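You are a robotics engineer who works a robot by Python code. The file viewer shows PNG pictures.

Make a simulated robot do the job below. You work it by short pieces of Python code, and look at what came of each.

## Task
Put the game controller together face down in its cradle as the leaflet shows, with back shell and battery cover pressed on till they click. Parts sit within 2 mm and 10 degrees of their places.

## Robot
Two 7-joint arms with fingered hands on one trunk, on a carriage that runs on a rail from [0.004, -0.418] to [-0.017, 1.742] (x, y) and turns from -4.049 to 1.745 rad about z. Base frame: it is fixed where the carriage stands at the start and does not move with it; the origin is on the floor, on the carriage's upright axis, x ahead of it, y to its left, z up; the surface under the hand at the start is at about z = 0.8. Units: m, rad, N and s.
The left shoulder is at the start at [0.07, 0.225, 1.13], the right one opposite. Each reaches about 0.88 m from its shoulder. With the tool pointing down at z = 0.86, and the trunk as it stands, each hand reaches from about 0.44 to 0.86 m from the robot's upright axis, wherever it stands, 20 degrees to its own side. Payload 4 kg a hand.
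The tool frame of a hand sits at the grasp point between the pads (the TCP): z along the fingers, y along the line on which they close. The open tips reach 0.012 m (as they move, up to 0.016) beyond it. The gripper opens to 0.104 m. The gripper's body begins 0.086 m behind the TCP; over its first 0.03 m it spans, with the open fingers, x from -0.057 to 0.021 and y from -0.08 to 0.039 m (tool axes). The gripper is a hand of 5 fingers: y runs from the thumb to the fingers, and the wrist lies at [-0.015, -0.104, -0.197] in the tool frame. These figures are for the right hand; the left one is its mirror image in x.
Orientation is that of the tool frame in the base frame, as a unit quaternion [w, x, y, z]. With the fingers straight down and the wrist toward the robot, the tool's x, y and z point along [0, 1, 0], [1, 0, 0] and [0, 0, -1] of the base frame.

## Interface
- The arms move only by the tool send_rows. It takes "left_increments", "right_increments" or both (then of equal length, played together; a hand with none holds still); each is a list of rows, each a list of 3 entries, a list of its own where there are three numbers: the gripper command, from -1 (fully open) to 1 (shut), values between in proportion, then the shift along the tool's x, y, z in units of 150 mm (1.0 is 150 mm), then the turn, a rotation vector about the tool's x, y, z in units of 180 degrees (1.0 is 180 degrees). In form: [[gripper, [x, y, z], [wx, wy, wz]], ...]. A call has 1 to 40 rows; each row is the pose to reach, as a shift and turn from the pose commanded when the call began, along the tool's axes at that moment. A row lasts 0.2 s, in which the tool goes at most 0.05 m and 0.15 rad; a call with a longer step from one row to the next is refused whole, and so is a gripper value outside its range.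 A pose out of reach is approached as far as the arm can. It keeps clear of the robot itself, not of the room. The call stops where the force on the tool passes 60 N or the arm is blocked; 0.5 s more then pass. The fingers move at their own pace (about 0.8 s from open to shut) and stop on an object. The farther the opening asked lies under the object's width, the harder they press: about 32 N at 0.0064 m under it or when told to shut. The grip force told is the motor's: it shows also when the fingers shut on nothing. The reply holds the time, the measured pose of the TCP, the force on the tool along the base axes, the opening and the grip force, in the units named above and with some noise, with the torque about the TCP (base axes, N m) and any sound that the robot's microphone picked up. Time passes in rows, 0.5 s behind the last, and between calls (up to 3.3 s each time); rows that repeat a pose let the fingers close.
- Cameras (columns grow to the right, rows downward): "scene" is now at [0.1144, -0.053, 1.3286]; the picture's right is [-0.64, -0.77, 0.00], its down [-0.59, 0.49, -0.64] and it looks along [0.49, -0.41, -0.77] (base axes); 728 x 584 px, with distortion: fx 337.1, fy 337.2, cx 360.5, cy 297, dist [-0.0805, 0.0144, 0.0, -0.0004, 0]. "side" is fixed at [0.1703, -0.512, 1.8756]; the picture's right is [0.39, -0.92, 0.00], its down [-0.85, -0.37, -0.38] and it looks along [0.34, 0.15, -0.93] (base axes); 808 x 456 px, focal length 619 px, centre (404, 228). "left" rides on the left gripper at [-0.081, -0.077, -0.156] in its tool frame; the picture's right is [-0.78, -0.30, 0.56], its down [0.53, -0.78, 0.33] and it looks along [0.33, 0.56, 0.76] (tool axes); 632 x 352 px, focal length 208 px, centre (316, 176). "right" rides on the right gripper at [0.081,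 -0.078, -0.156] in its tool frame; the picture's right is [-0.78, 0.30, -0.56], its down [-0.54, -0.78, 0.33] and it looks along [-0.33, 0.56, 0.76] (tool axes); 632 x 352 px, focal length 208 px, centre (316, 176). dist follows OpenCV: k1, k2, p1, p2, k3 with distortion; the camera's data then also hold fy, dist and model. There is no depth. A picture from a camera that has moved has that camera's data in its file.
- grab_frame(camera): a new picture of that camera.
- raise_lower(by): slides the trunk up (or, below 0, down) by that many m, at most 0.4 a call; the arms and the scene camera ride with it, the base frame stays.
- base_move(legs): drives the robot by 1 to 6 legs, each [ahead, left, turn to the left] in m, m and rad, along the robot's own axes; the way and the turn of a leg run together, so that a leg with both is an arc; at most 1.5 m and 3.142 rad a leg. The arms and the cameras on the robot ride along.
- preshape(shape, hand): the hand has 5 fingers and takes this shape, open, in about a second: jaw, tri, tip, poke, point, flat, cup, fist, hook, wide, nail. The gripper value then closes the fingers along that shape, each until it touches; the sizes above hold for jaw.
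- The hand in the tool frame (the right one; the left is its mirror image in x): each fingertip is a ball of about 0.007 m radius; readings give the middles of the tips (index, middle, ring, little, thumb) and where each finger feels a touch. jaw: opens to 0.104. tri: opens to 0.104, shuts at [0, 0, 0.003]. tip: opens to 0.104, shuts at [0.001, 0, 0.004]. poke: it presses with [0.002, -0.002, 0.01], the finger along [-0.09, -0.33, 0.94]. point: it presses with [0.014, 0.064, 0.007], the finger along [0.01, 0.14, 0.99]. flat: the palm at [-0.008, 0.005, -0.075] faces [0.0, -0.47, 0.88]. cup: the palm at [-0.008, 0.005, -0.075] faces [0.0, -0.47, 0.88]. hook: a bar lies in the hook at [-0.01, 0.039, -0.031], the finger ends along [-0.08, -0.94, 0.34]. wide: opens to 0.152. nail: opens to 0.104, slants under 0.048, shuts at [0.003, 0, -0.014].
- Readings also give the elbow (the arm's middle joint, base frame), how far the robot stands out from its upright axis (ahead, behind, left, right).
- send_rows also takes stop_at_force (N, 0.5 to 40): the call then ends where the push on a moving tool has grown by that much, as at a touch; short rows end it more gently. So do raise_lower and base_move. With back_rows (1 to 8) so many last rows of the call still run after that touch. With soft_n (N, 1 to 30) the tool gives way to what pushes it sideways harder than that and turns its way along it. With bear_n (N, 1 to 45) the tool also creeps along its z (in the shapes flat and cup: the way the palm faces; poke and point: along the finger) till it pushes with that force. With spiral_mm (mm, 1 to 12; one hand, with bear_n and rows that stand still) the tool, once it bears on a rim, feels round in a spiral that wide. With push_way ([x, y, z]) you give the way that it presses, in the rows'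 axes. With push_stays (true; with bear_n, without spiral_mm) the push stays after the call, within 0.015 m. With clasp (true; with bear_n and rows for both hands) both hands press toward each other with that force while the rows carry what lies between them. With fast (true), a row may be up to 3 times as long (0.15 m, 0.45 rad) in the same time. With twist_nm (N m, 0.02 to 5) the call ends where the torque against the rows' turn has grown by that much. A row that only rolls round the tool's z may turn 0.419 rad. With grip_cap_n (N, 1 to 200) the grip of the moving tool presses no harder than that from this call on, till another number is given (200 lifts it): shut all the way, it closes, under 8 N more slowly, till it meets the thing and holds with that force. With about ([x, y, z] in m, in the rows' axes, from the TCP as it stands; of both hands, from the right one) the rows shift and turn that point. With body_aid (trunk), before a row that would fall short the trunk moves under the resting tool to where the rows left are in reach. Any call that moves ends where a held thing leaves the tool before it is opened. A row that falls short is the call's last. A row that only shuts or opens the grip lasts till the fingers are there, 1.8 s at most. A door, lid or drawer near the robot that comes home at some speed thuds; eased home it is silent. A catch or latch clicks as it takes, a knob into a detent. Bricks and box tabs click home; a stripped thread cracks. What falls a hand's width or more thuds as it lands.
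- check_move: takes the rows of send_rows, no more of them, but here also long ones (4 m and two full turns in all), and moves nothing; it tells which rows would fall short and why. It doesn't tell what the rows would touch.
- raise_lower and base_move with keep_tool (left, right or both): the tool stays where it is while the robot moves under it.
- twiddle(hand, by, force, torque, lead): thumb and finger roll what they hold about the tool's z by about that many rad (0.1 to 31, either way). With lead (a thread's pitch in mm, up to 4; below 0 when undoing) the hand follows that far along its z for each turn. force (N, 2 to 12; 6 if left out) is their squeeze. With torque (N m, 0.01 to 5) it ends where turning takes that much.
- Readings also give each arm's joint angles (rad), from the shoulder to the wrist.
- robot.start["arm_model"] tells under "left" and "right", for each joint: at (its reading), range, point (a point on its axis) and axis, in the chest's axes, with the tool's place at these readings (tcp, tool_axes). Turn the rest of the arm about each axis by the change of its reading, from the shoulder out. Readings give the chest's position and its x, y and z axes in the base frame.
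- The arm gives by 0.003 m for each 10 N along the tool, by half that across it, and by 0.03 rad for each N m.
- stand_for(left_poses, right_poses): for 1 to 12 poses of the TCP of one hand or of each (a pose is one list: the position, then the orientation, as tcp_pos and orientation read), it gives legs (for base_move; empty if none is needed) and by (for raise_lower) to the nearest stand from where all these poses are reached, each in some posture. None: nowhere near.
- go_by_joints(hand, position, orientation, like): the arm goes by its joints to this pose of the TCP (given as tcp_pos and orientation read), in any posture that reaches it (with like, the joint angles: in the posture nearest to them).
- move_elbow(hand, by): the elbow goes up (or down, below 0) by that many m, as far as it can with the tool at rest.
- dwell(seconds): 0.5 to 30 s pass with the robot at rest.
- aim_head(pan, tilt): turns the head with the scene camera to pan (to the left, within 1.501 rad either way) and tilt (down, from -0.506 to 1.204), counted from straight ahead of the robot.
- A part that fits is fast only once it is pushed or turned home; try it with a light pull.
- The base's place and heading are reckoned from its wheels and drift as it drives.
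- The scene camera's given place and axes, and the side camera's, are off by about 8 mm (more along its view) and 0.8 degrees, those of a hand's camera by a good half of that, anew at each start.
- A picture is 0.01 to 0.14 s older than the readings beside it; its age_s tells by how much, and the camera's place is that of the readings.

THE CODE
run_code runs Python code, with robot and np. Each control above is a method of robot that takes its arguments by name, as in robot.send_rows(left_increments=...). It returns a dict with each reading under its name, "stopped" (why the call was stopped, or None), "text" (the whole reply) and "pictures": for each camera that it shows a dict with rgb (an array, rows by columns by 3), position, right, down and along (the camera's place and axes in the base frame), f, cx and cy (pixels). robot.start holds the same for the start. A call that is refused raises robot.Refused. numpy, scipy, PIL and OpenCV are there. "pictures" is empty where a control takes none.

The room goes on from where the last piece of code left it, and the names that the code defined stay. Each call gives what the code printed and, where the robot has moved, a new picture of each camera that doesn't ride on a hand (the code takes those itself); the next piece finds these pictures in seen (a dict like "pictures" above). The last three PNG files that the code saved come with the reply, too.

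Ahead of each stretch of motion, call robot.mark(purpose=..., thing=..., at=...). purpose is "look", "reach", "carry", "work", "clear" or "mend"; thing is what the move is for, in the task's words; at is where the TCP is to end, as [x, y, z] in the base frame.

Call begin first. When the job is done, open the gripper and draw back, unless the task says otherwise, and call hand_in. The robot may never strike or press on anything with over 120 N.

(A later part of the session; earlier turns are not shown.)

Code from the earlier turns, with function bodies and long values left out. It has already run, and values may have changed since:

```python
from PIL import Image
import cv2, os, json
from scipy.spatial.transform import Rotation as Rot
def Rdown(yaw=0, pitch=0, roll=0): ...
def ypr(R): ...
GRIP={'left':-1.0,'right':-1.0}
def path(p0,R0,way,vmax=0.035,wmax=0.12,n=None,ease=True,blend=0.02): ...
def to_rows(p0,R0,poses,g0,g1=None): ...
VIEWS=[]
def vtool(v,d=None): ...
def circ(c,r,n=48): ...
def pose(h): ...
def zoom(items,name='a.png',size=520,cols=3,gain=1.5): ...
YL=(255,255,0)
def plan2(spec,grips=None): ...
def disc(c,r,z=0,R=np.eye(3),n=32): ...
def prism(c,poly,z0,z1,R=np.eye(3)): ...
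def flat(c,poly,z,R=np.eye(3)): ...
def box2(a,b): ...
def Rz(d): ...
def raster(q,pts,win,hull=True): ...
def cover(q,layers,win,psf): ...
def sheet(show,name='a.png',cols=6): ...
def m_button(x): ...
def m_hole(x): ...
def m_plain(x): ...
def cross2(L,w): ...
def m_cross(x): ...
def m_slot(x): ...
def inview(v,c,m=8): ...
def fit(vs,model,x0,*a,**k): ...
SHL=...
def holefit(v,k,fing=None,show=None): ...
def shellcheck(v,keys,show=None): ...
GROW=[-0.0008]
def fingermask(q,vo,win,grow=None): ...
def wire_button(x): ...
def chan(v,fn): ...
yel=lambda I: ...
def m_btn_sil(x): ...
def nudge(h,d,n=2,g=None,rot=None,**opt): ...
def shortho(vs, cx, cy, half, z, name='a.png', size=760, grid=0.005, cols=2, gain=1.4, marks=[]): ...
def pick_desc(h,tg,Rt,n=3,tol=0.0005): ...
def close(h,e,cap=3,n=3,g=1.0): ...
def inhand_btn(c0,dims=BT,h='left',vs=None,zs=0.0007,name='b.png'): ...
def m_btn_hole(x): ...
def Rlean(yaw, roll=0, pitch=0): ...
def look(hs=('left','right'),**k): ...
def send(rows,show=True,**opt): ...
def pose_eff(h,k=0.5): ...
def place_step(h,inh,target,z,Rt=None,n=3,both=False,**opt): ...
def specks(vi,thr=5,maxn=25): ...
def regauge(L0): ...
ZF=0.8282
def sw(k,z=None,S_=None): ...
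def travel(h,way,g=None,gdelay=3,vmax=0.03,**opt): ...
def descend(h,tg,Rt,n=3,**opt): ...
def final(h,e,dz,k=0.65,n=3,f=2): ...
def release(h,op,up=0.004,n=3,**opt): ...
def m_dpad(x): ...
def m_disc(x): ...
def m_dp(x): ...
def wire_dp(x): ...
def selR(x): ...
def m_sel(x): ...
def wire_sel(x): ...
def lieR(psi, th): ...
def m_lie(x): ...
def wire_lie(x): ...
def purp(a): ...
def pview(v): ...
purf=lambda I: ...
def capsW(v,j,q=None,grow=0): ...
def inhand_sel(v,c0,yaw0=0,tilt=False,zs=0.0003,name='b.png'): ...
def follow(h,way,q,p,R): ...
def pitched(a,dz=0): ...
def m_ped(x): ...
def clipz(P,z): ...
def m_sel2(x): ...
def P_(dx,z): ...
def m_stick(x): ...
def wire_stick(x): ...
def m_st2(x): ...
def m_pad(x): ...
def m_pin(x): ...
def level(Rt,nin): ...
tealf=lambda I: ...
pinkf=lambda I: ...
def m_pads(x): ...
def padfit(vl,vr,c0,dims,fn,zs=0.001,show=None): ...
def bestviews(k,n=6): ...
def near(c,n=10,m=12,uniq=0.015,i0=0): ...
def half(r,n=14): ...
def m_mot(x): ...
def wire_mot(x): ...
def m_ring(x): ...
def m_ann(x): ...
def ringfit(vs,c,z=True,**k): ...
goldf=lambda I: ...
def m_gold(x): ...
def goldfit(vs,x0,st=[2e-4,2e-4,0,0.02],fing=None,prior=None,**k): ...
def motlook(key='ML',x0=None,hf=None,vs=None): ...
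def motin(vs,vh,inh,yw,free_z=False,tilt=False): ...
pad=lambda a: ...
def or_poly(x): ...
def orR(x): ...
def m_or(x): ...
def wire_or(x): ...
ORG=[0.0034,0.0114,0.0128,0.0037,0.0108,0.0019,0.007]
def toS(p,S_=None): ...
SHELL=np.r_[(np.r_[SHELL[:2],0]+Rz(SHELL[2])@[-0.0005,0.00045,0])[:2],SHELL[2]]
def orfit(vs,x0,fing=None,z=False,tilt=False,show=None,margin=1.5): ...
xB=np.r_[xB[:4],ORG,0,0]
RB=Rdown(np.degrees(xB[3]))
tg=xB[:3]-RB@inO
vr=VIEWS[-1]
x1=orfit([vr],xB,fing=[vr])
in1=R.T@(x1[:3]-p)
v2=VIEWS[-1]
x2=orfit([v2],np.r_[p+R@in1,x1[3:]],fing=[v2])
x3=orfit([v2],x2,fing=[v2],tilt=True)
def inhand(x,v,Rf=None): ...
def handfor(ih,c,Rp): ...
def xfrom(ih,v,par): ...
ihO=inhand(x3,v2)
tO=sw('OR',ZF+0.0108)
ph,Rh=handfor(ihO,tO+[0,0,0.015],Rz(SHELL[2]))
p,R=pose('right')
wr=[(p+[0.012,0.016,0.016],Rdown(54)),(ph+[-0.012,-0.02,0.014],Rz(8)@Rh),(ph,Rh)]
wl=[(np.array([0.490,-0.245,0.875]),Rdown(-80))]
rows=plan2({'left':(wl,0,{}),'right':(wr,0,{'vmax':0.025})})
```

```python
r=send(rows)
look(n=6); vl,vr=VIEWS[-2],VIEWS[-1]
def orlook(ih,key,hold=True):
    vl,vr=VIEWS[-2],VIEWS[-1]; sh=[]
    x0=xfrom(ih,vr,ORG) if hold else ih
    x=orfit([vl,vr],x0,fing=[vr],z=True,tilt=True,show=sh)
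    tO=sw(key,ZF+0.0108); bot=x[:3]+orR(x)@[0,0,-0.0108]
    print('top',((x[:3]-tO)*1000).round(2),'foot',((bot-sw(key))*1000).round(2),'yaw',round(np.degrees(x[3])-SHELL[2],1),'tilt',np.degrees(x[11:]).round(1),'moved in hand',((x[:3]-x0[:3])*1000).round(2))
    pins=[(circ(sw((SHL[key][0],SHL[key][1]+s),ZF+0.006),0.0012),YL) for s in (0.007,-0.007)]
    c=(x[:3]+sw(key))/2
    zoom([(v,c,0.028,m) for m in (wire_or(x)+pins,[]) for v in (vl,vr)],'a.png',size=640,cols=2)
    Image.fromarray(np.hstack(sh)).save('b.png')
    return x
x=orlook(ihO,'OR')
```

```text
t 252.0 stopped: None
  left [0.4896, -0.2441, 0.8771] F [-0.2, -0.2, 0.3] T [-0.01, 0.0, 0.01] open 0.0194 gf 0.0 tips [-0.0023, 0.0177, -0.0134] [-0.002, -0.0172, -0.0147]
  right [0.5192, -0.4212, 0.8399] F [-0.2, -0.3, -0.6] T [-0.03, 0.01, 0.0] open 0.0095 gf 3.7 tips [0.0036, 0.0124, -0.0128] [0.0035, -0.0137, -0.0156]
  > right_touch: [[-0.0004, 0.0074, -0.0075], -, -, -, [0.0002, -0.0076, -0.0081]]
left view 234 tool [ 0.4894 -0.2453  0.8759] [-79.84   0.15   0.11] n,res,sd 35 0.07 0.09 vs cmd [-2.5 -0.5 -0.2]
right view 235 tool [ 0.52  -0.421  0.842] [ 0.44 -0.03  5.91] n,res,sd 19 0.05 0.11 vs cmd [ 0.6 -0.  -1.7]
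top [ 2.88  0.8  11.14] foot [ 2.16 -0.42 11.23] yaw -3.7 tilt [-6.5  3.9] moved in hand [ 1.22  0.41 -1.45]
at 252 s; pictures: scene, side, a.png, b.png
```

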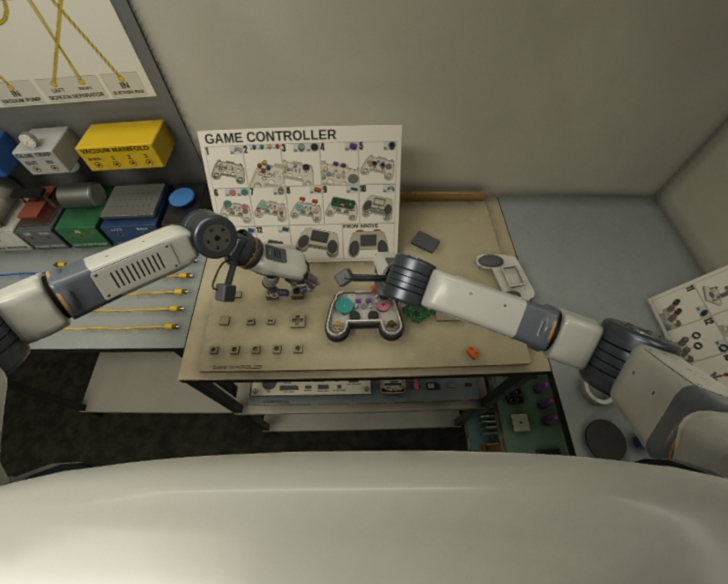

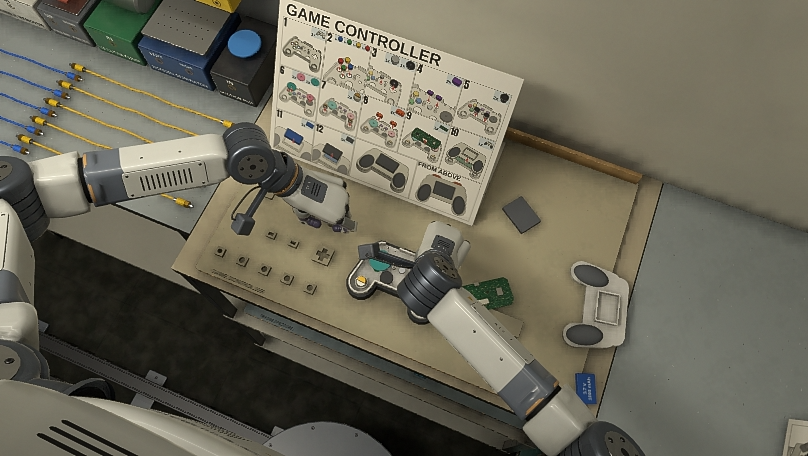

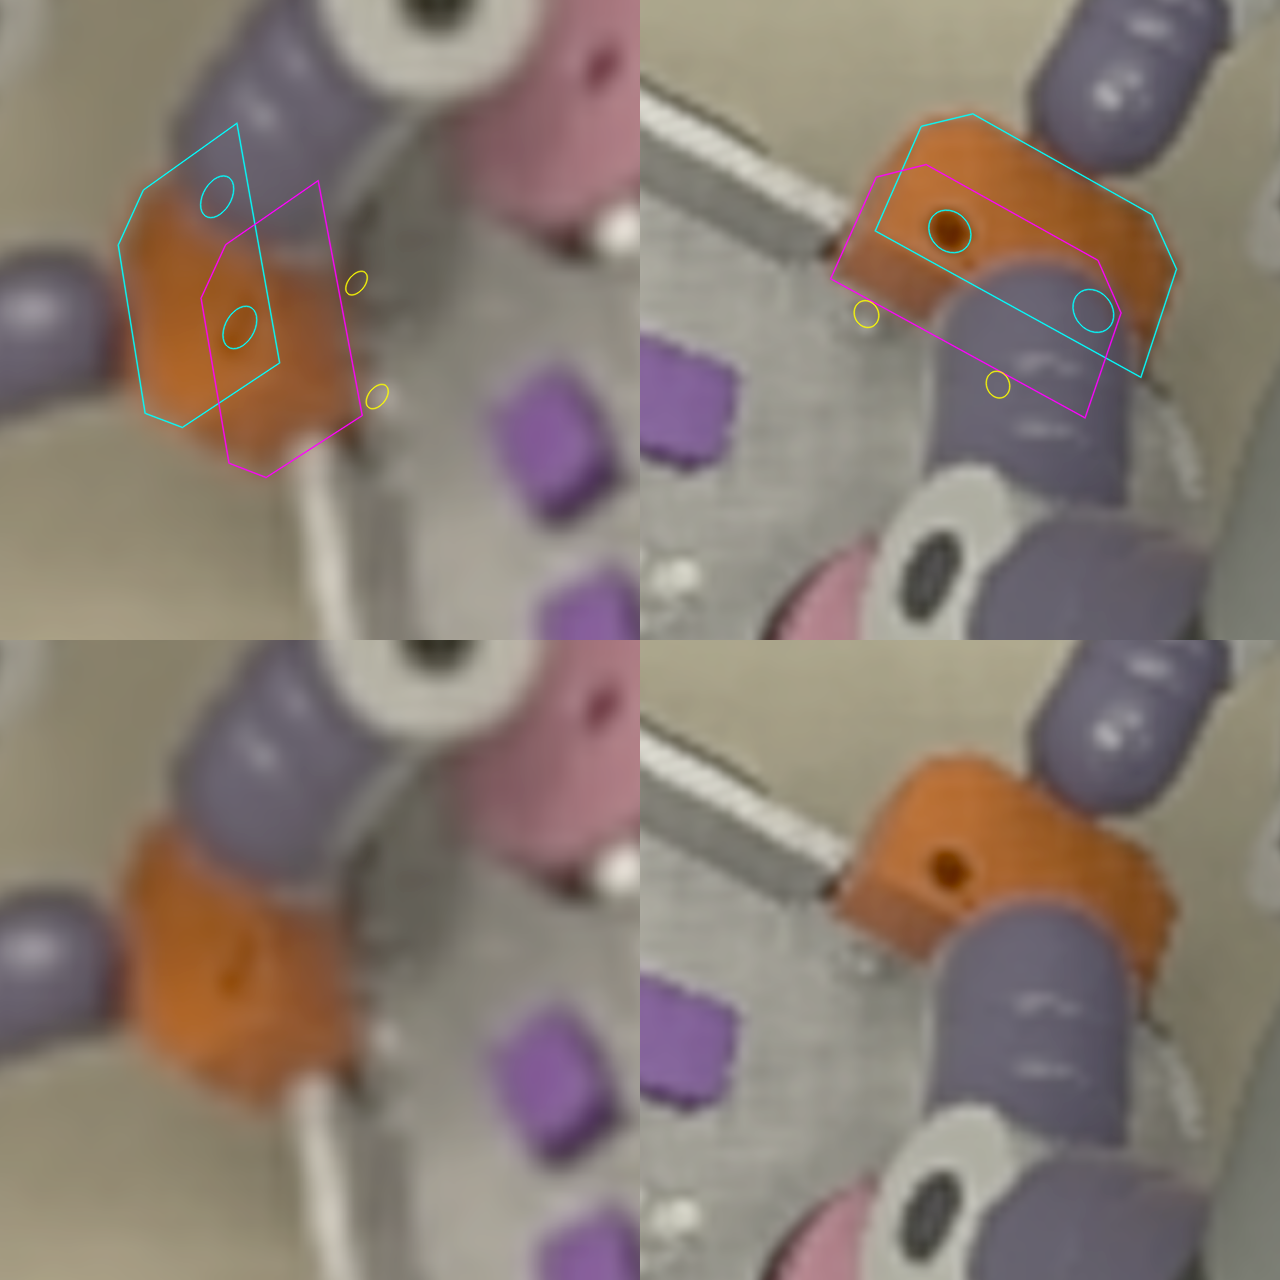

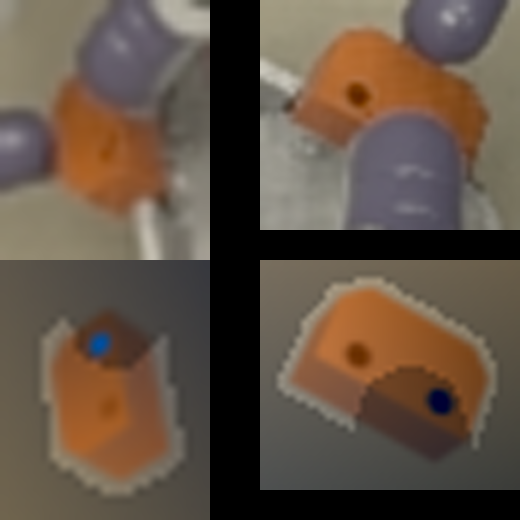

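```python
orf=lambda I:np.clip((I[...,0]-I[...,2])/(I.mean(2)+15)*230,0,255)
for d in ([0,0,0,0,0,0],[-1,0,1,0.06,0.05,-0.06],[0,-1,-1,-0.03,-0.05,0.05]):
    x0=x.copy(); x0[:3]+=np.array(d[:3])*1e-3; x0[3]+=d[3]; x0[11:]+=d[4:]
    for vs in ([vl,vr],[vl,vr,chan(vl,orf),chan(vr,orf)]):
        y=fit(vs,m_or,x0,[2e-4,2e-4,2e-4,0.02]+[0]*7+[0.01]*2,fing=[vr],iters=25,margin=1.5,verbose=False)
        bot=y[:3]+orR(y)@[0,0,-0.0108]; print(((bot-sw('OR'))*1000).round(2),round(np.degrees(y[3])-SHELL[2],1),np.degrees(y[11:]).round(1))
for yy in (0.039,0.025):
    x0=np.r_[sw((0.02845,yy),ZF+0.006),0.0011,ZF]
    y=fit([VIEWS[i] for i in (233,234,235) ],m_pin,x0,[2e-4,2e-4,0,0,0],iters=12,margin=2,verbose=False); print((toS(y[:3])*1000).round(2))
    y=fit([VIEWS[235]],m_pin,x0,[2e-4,2e-4,0,0,0],iters=12,margin=2,verbose=False); print((toS(y[:3])*1000).round(2))
```

```text
[ 2.77 -0.64 10.52] -3.6 [-6.4  2.2]
[ 2.76 -0.72 10.3 ] -4.4 [-6.6  1.9]
[ 2.61 -0.58 10.65] -3.7 [-6.1  2.7]
[ 1.83  0.12 11.89] -4.1 [-5.7  2.3]
[ 2.51 -0.54 10.8 ] -3.7 [-6.2  2.9]
[ 2.3  -0.72 10.87] -6.1 [-8.8  3.6]
[28.44 39.12  6.  ]
[28.35 39.15  6.  ]
[28.36 25.02  6.  ]
[28.43 25.    6.  ]
at 252 s; pictures: none, as the robot has not moved
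```

```python
xm_=x.copy(); xm_[3]=np.radians(SHELL[2]-3.9); xm_[11:]=np.radians([-6.3,2.6]); xm_[:3]=sw('OR')+np.array([2.4,-0.5,10.9])*1e-3+orR(xm_)@[0,0,0.0108]
ihO=inhand(xm_,vr)
ph,Rh=handfor(ihO,sw('OR',ZF+0.0108+0.0112),Rz(SHELL[2])); p,R=pose_eff('right'); print((ph-p)*1000,ypr(Rh))
r=send({'right_increments':to_rows(p,R,path(p,R,[(ph,Rh)],n=3,ease=False),GRIP['right'])})
look(n=6); x=orlook(ihO,'OR')
```

```text
[-1.9756  0.4586 -0.2719] [ 4.1949 -2.6687 12.1896]
t 253.0 stopped: None
  right [0.5166, -0.421, 0.8415] F [-0.2, 0.2, -0.2] T [0.0, -0.02, 0.02] open 0.0095 gf 4.0 tips [0.0036, 0.0124, -0.0128] [0.0035, -0.0137, -0.0156]
  > right_touch: [[-0.0001, 0.0067, -0.0082], -, -, -, [0.0001, -0.0082, -0.0082]]
left view 236 tool [ 0.4895 -0.2451  0.8761] [-79.82   0.14   0.13] n,res,sd 34 0.07 0.09 vs cmd [-2.4 -0.3 -0. ]
right view 237 tool [ 0.5171 -0.4208  0.8427] [ 4.42 -2.65 12.25] n,res,sd 24 0.04 0.09 vs cmd [-0.4 -0.3 -0.7]
top [-0.69 -0.01 12.02] foot [-0.9  -0.56 12.03] yaw -1.3 tilt [-2.9  1.1] moved in hand [-0.2   0.35  0.46]
at 253 s; pictures: scene, side, a.png, b.png
```

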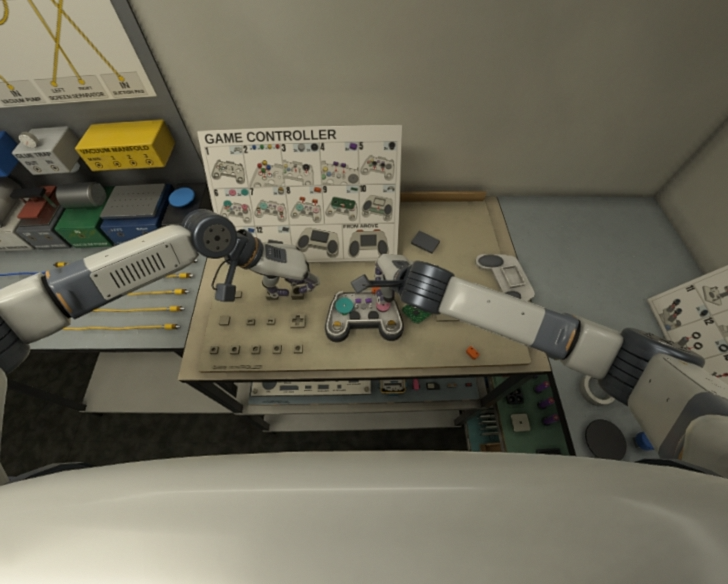

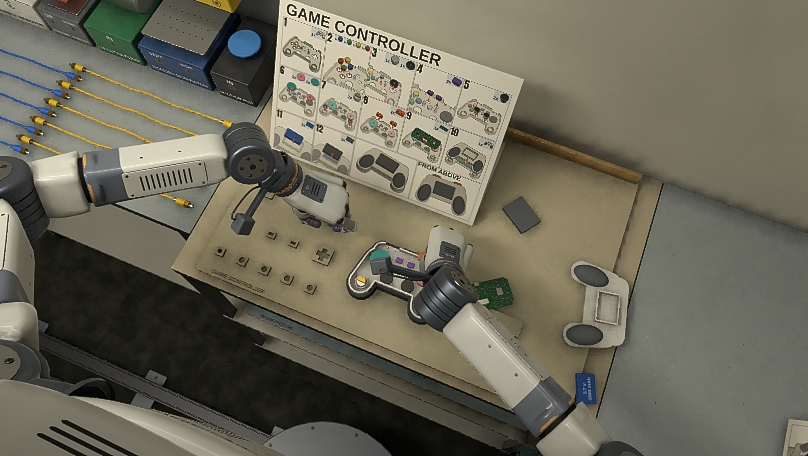

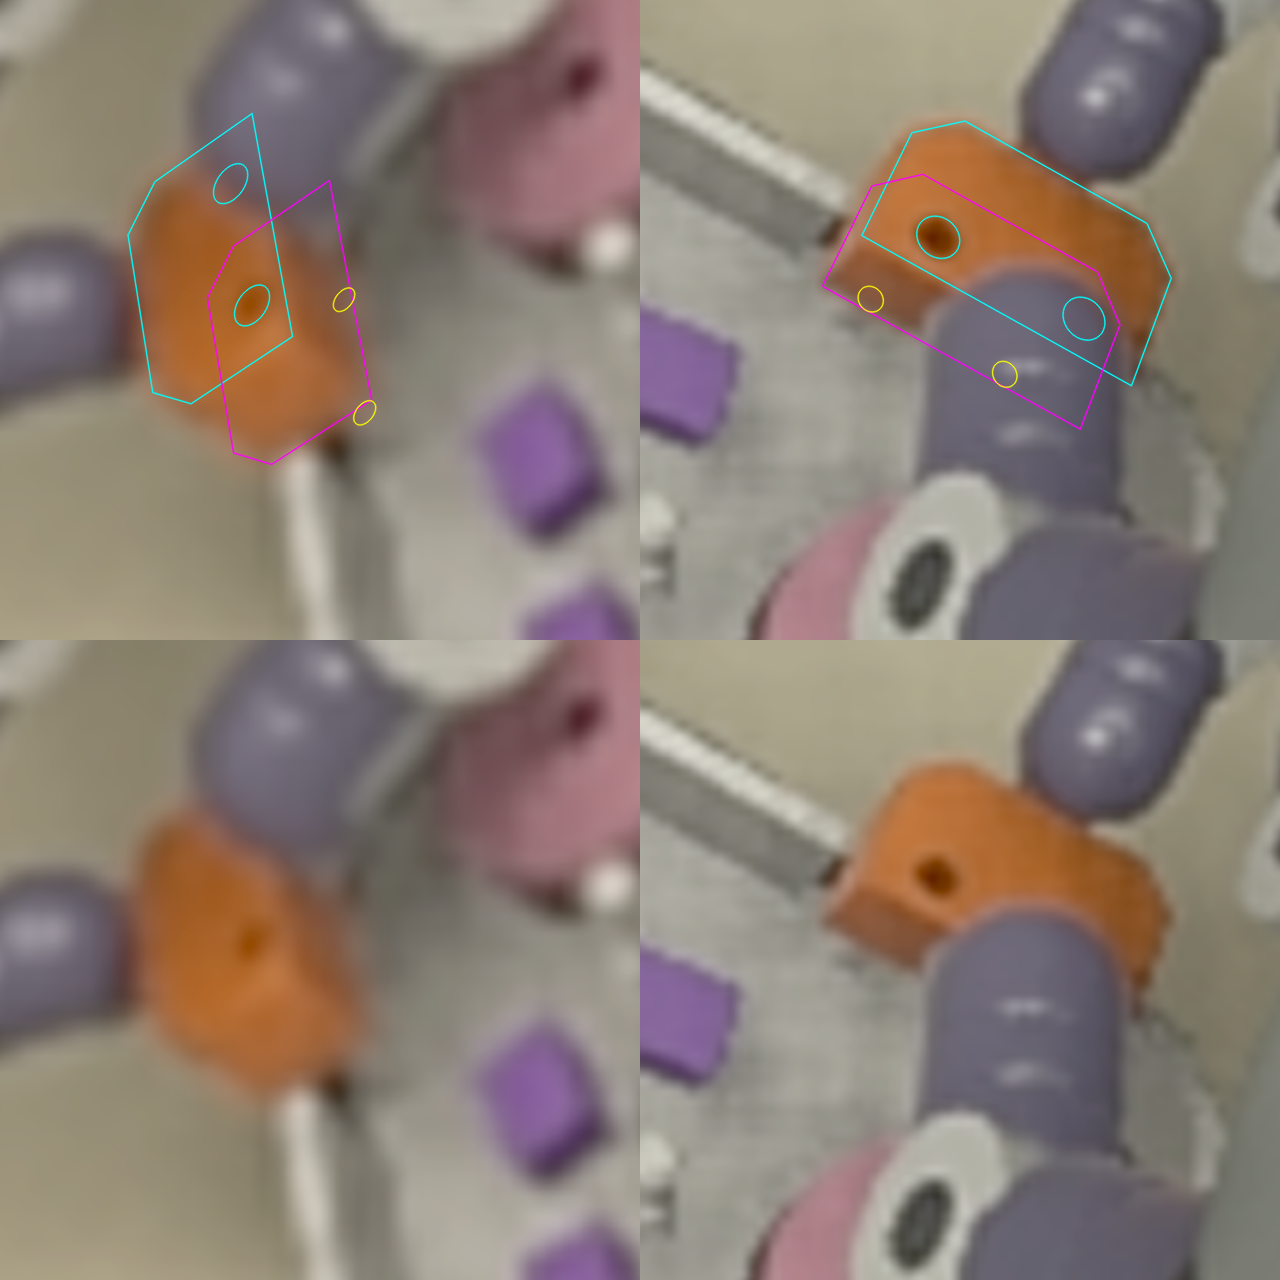

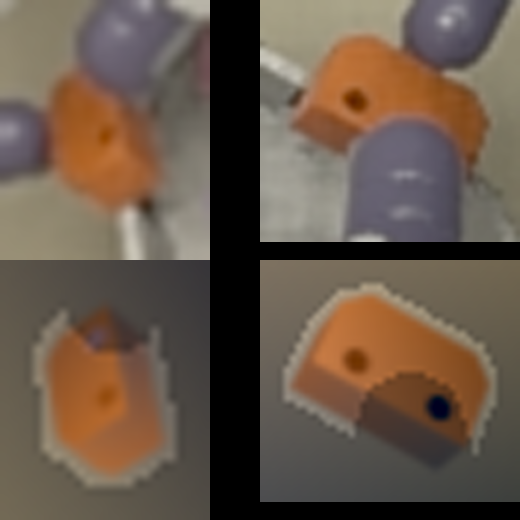

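```python
vl,vr=VIEWS[-2],VIEWS[-1]
xo=xfrom(ihO,vr,ORG); xa=0.6*x+0.4*xo; ihO=inhand(xa,vr)
ph,Rh=handfor(ihO,sw('OR',ZF+0.0108+0.0072),Rz(SHELL[2])); p,R=pose_eff('right'); print((ph-p)*1000,ypr(Rh))
r=send({'right_increments':to_rows(p,R,[(np.r_[ph[:2],p[2]-0.0005],Rh),(np.r_[ph[:2],(p[2]+ph[2])/2],Rh),(ph,Rh)],GRIP['right'])},stop_at_force=1.2)
look(n=6); x=orlook(ihO,'OR')
```

```text
[ 0.7117  0.2592 -4.7688] [ 4.9966 -3.4524 13.9008]
t 253.9 stopped: None
  right [0.5172, -0.4209, 0.8381] F [-0.3, 1.4, 0.5] T [-0.02, -0.01, 0.05] open 0.0094 gf 4.0 tips [0.0029, 0.0111, -0.0136] [0.0027, -0.0146, -0.0146]
  > right_touch: [[-0.0014, 0.0068, -0.0075], -, -, -, [-0.001, -0.0093, -0.0069]]
left view 238 tool [ 0.4896 -0.2449  0.8759] [-79.82   0.15   0.12] n,res,sd 34 0.06 0.09 vs cmd [-2.3 -0.1 -0.2]
right view 239 tool [ 0.518  -0.4202  0.839 ] [ 4.84 -3.25 13.72] n,res,sd 24 0.05 0.09 vs cmd [-0.2  0.1  0.4]
top [ 0.54 -0.5   6.65] foot [ 0.79 -1.08  6.66] yaw 0.6 tilt [-3.1 -1.3] moved in hand [ 0.3  -0.68 -1.42]
at 254 s; pictures: scene, side, a.png, b.png
```

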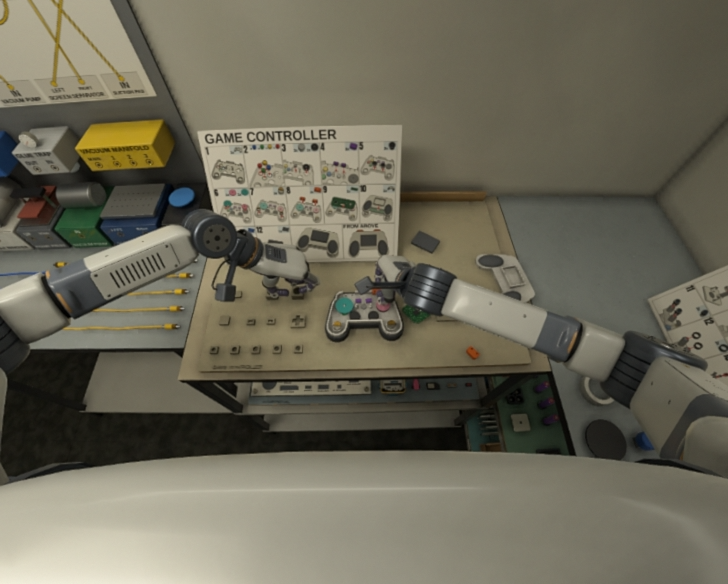

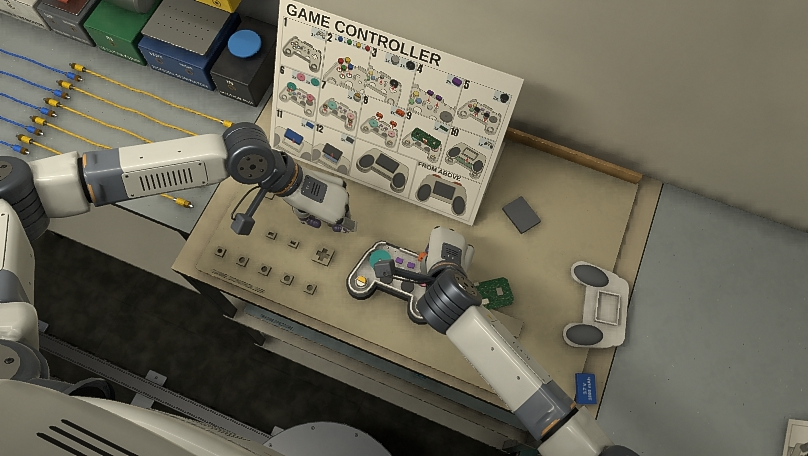

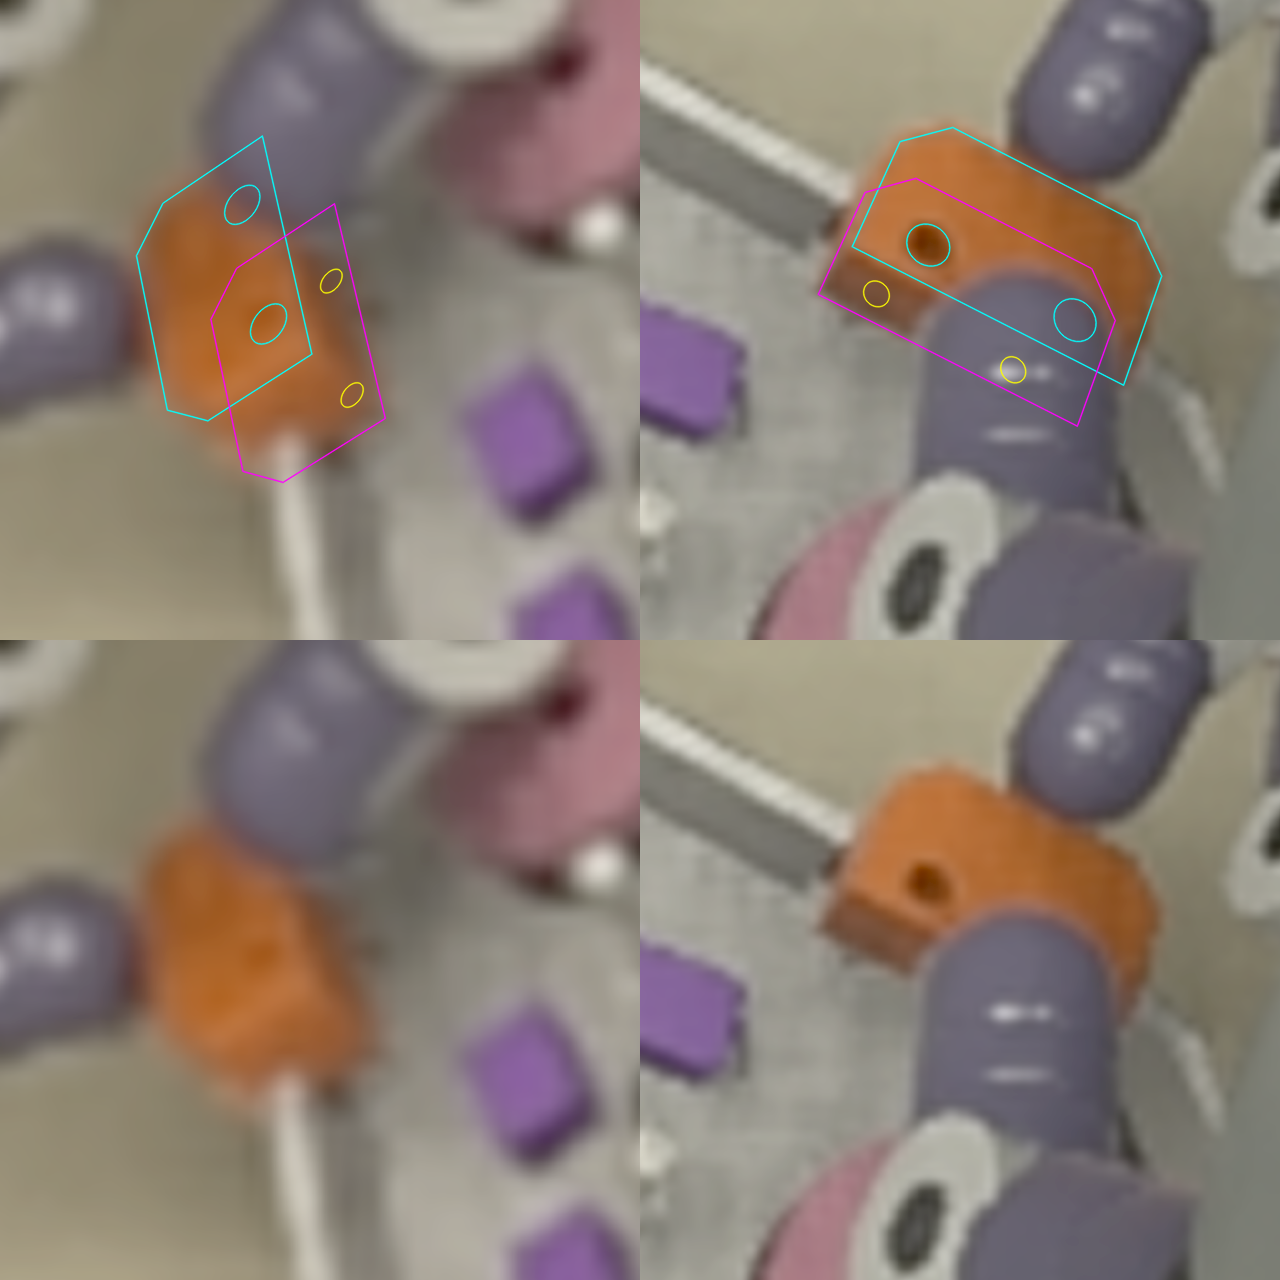

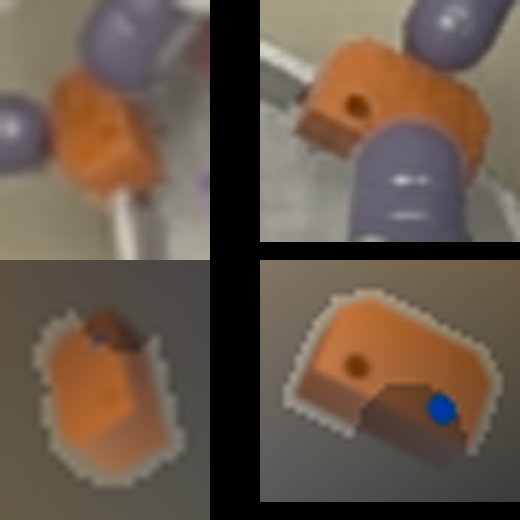

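```python
if '_fm' not in globals(): _fm=fingermask
def fingermask(q,vo,win,grow=None):
    if 'hull' in vo: return cv2.resize(raster(q,vo['hull'],win),(win[2],win[3]),interpolation=cv2.INTER_AREA)<0.05
    return _fm(q,vo,win,grow)
def wallmask(g=0.001):
    return {'hull':np.array([sw((xx,yy),zz) for xx in (0.0305-g,0.0335+g) for yy in (-0.0185-g,0.0185+g) for zz in (ZF,0.839+g)])}
vl,vr=VIEWS[-2],VIEWS[-1]; print(GROW)
g0=GROW[0]; GROW[0]=0.0018
for d in ([0,0,0,0,0,0],[-1,0,1,0.03,0.05,-0.03],[0,1,1,-0.03,0.05,0.05]):
    x0=x.copy(); x0[:3]+=np.array(d[:3])*1e-3; x0[3]+=d[3]; x0[11:]+=d[4:]
    for vs in ([vl,vr],[vl,vr,chan(vl,orf),chan(vr,orf)]):
        sh=[]
        y=fit(vs,m_or,x0,[2e-4,2e-4,2e-4,0.02]+[0]*7+[0.01]*2,fing=[vr,wallmask()],iters=25,margin=2,verbose=False,show=sh)
        bot=y[:3]+orR(y)@[0,0,-0.0108]; print(((bot-sw('OR'))*1000).round(2),round(np.degrees(y[3])-SHELL[2],1),np.degrees(y[11:]).round(1))
Image.fromarray(np.hstack(sh)).save('b.png')
zoom([(v,y[:3],0.02,wire_or(y)) for v in (vl,vr)],'a.png',size=700,cols=2)
```

```text
[-0.0008]
[ 0.29 -0.95  7.1 ] -0.0 [-3.1 -0.4]
[ 0.88 -0.71  6.93] 1.5 [-1.4 -3. ]
[ 0.1  -0.99  7.29] -0.3 [-3.5 -0. ]
[ 0.13 -0.55  7.77] 1.1 [-1.5 -1.6]
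[ 0.26 -0.97  7.16] -0.2 [-3.3 -0.7]
[ 0.71 -0.2   7.48] 2.1 [ 1.3 -4.7]
at 254 s; pictures: b.png, a.png
```

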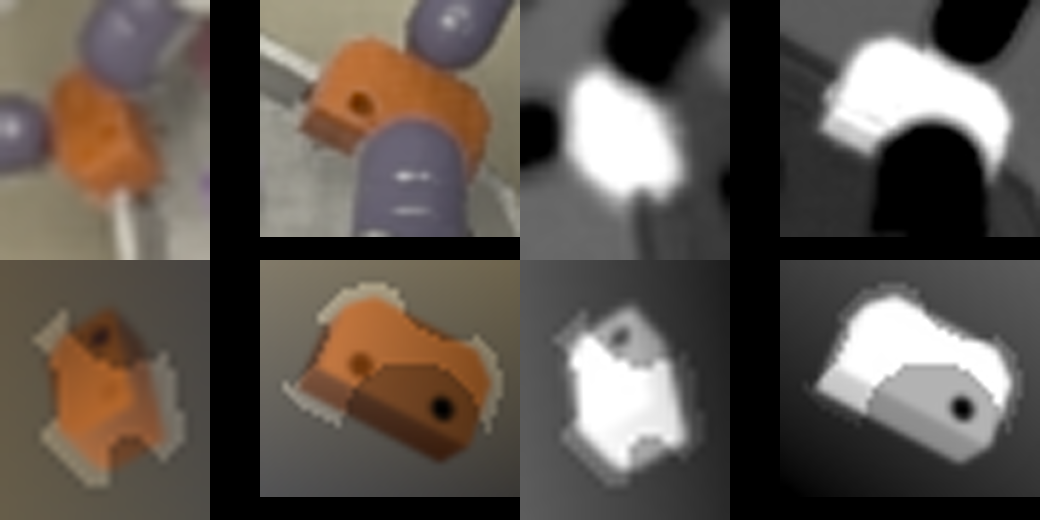

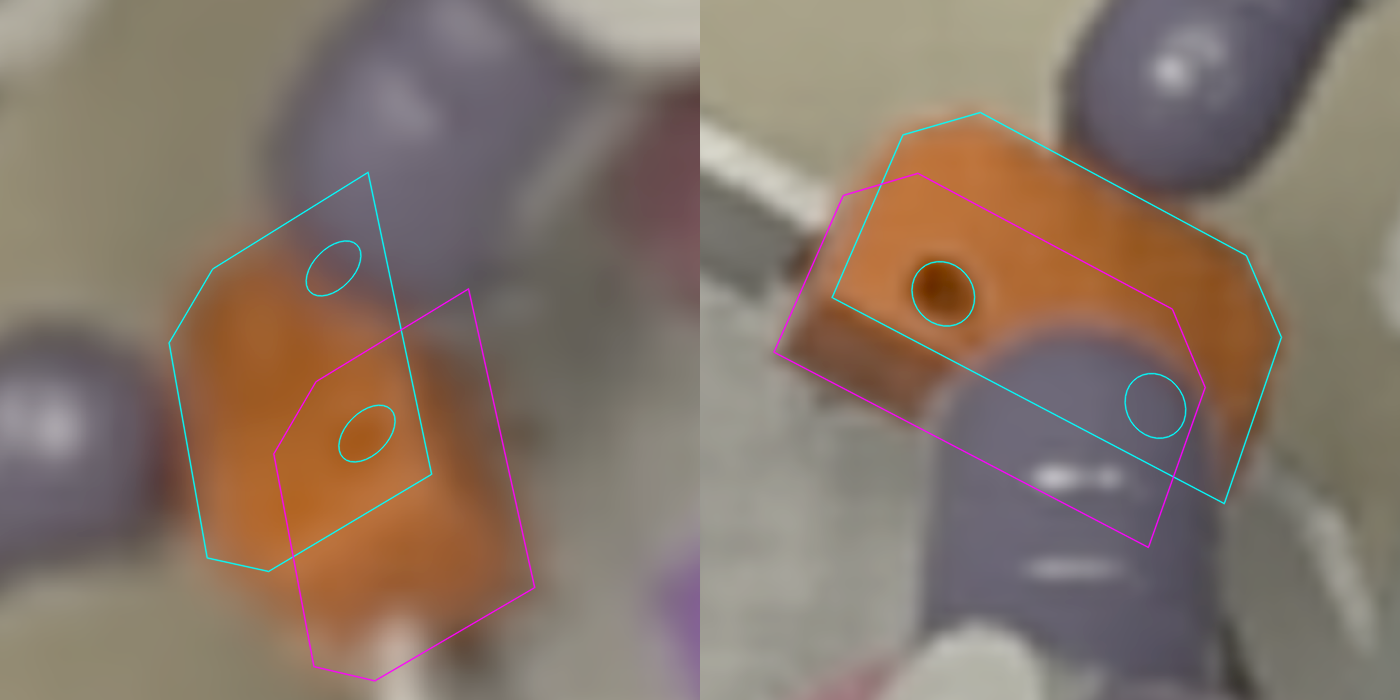

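```python
GROW[0]=0.0005
xa=x.copy(); xa[3]=np.radians(SHELL[2]+0.4); xa[11:]=np.radians([-2.4,-1]); xa[:3]=sw('OR')+np.array([0.3,-0.7,7.3])*1e-3+orR(xa)@[0,0,0.0108]; ihO=inhand(xa,vr)
p,R=pose('right'); d=np.array([-0.0002,0.0005,0])
r=send({'right_increments':to_rows(p,R,[(p+d+[0,0,-dz],R) for dz in (0,0.0012,0.003,0.005,0.0068)],GRIP['right'])},stop_at_force=1.5)
look(n=6)
def orlook(ih,key,hold=True):
    vl,vr=VIEWS[-2],VIEWS[-1]; sh=[]
    x0=xfrom(ih,vr,ORG) if hold else ih
    x=orfit([vl,vr],x0,fing=[vr,wallmask()],z=True,tilt=True,show=sh,margin=2)
    tO=sw(key,ZF+0.0108); bot=x[:3]+orR(x)@[0,0,-0.0108]
    print('top',((x[:3]-tO)*1000).round(2),'foot',((bot-sw(key))*1000).round(2),'yaw',round(np.degrees(x[3])-SHELL[2],1),'tilt',np.degrees(x[11:]).round(1),'moved in hand',((x[:3]-x0[:3])*1000).round(2))
    pins=[(circ(sw((SHL[key][0],SHL[key][1]+s),ZF+0.006),0.0012),YL) for s in (0.007,-0.007)]
    c=(x[:3]+sw(key))/2
    zoom([(v,c,0.028,m) for m in (wire_or(x)+pins,[]) for v in (vl,vr)],'a.png',size=640,cols=2)
    return x
x=orlook(ihO,'OR')
```

```text
t 255.2 stopped: None
  right [0.5174, -0.4205, 0.8299] F [0.4, 1.1, 0.6] T [0.02, -0.05, 0.0] open 0.0091 gf 4.3 tips [0.0029, 0.0111, -0.0136] [0.0027, -0.0146, -0.0146]
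  > right_touch: [[-0.0004, 0.0064, -0.0083], -, -, -, [-0.0013, -0.0084, -0.0078]]
left view 240 tool [ 0.4895 -0.2451  0.8761] [-79.83   0.16   0.11] n,res,sd 34 0.07 0.09 vs cmd [-2.4 -0.3 -0. ]
right view 241 tool [ 0.5178 -0.4195  0.8319] [ 4.82 -3.25 13.74] n,res,sd 20 0.05 0.1 vs cmd [-0.2  0.3  0. ]
top [-0.87  0.56  0.86] foot [-0.13 -0.25  0.91] yaw -0.1 tilt [-4.3 -3.9] moved in hand [-0.76  0.13  0.69]
at 255 s; pictures: scene, side, a.png
```

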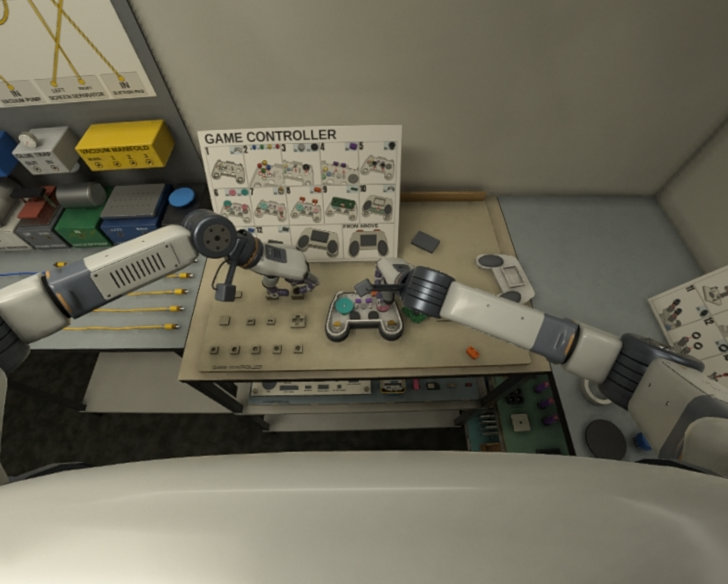

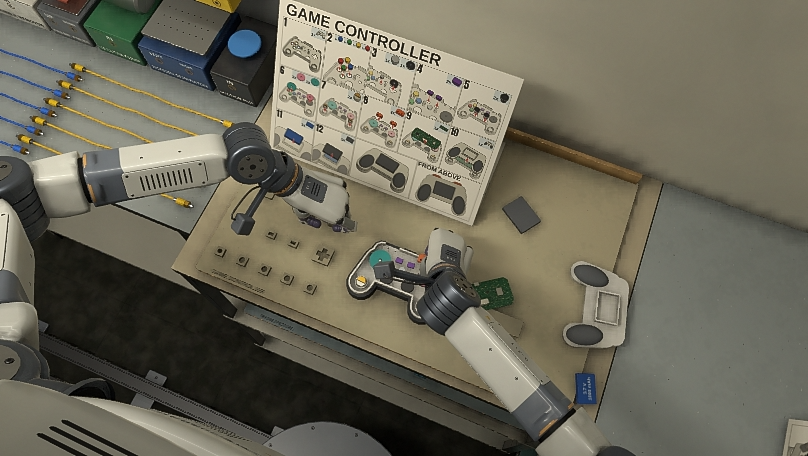

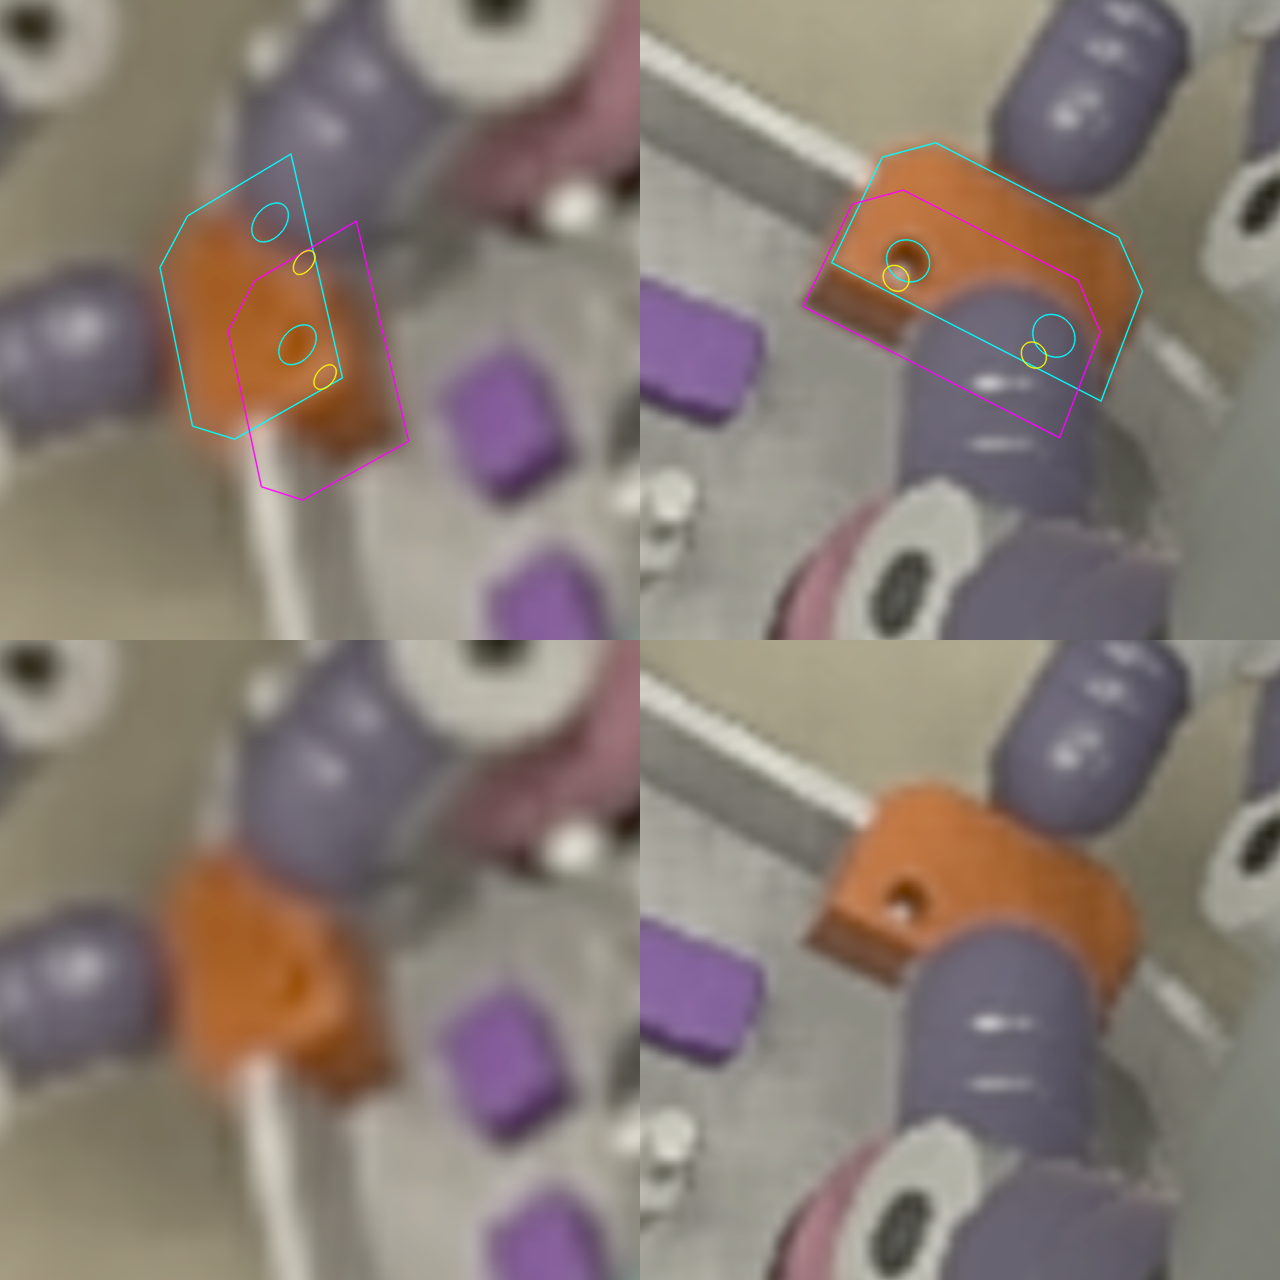

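```python
robot.mark(purpose='clear',thing='shoulder button',at=[0.5178,-0.4195,0.838])
r=release('right',0.017,up=0.006,n=3)
look(n=6)
xOR=orlook(np.r_[sw('OR',ZF+0.0108),np.radians(SHELL[2]),ORG,0,0],'OR',hold=False)
```

```text
t 257.0 stopped: None
  right [0.5172, -0.4212, 0.8367] F [-0.1, 0.2, 0.2] T [-0.03, 0.01, -0.01] open 0.0172 gf 0.0 tips [0.003, 0.0153, -0.0127] [0.0033, -0.0159, -0.0149]
left view 242 tool [ 0.4895 -0.2451  0.876 ] [-79.82   0.16   0.12] n,res,sd 35 0.07 0.09 vs cmd [-2.4 -0.3 -0.1]
right view 243 tool [ 0.517  -0.42    0.8372] [ 4.82 -3.23 13.75] n,res,sd 24 0.05 0.09 vs cmd [-0.9 -0.3 -0.7]
top [-0.48  0.35 -0.14] foot [-0.34  0.12 -0.13] yaw -1.6 tilt [-1.2 -0.7] moved in hand [-0.48  0.35 -0.14]
at 257 s; pictures: scene, side, a.png
```

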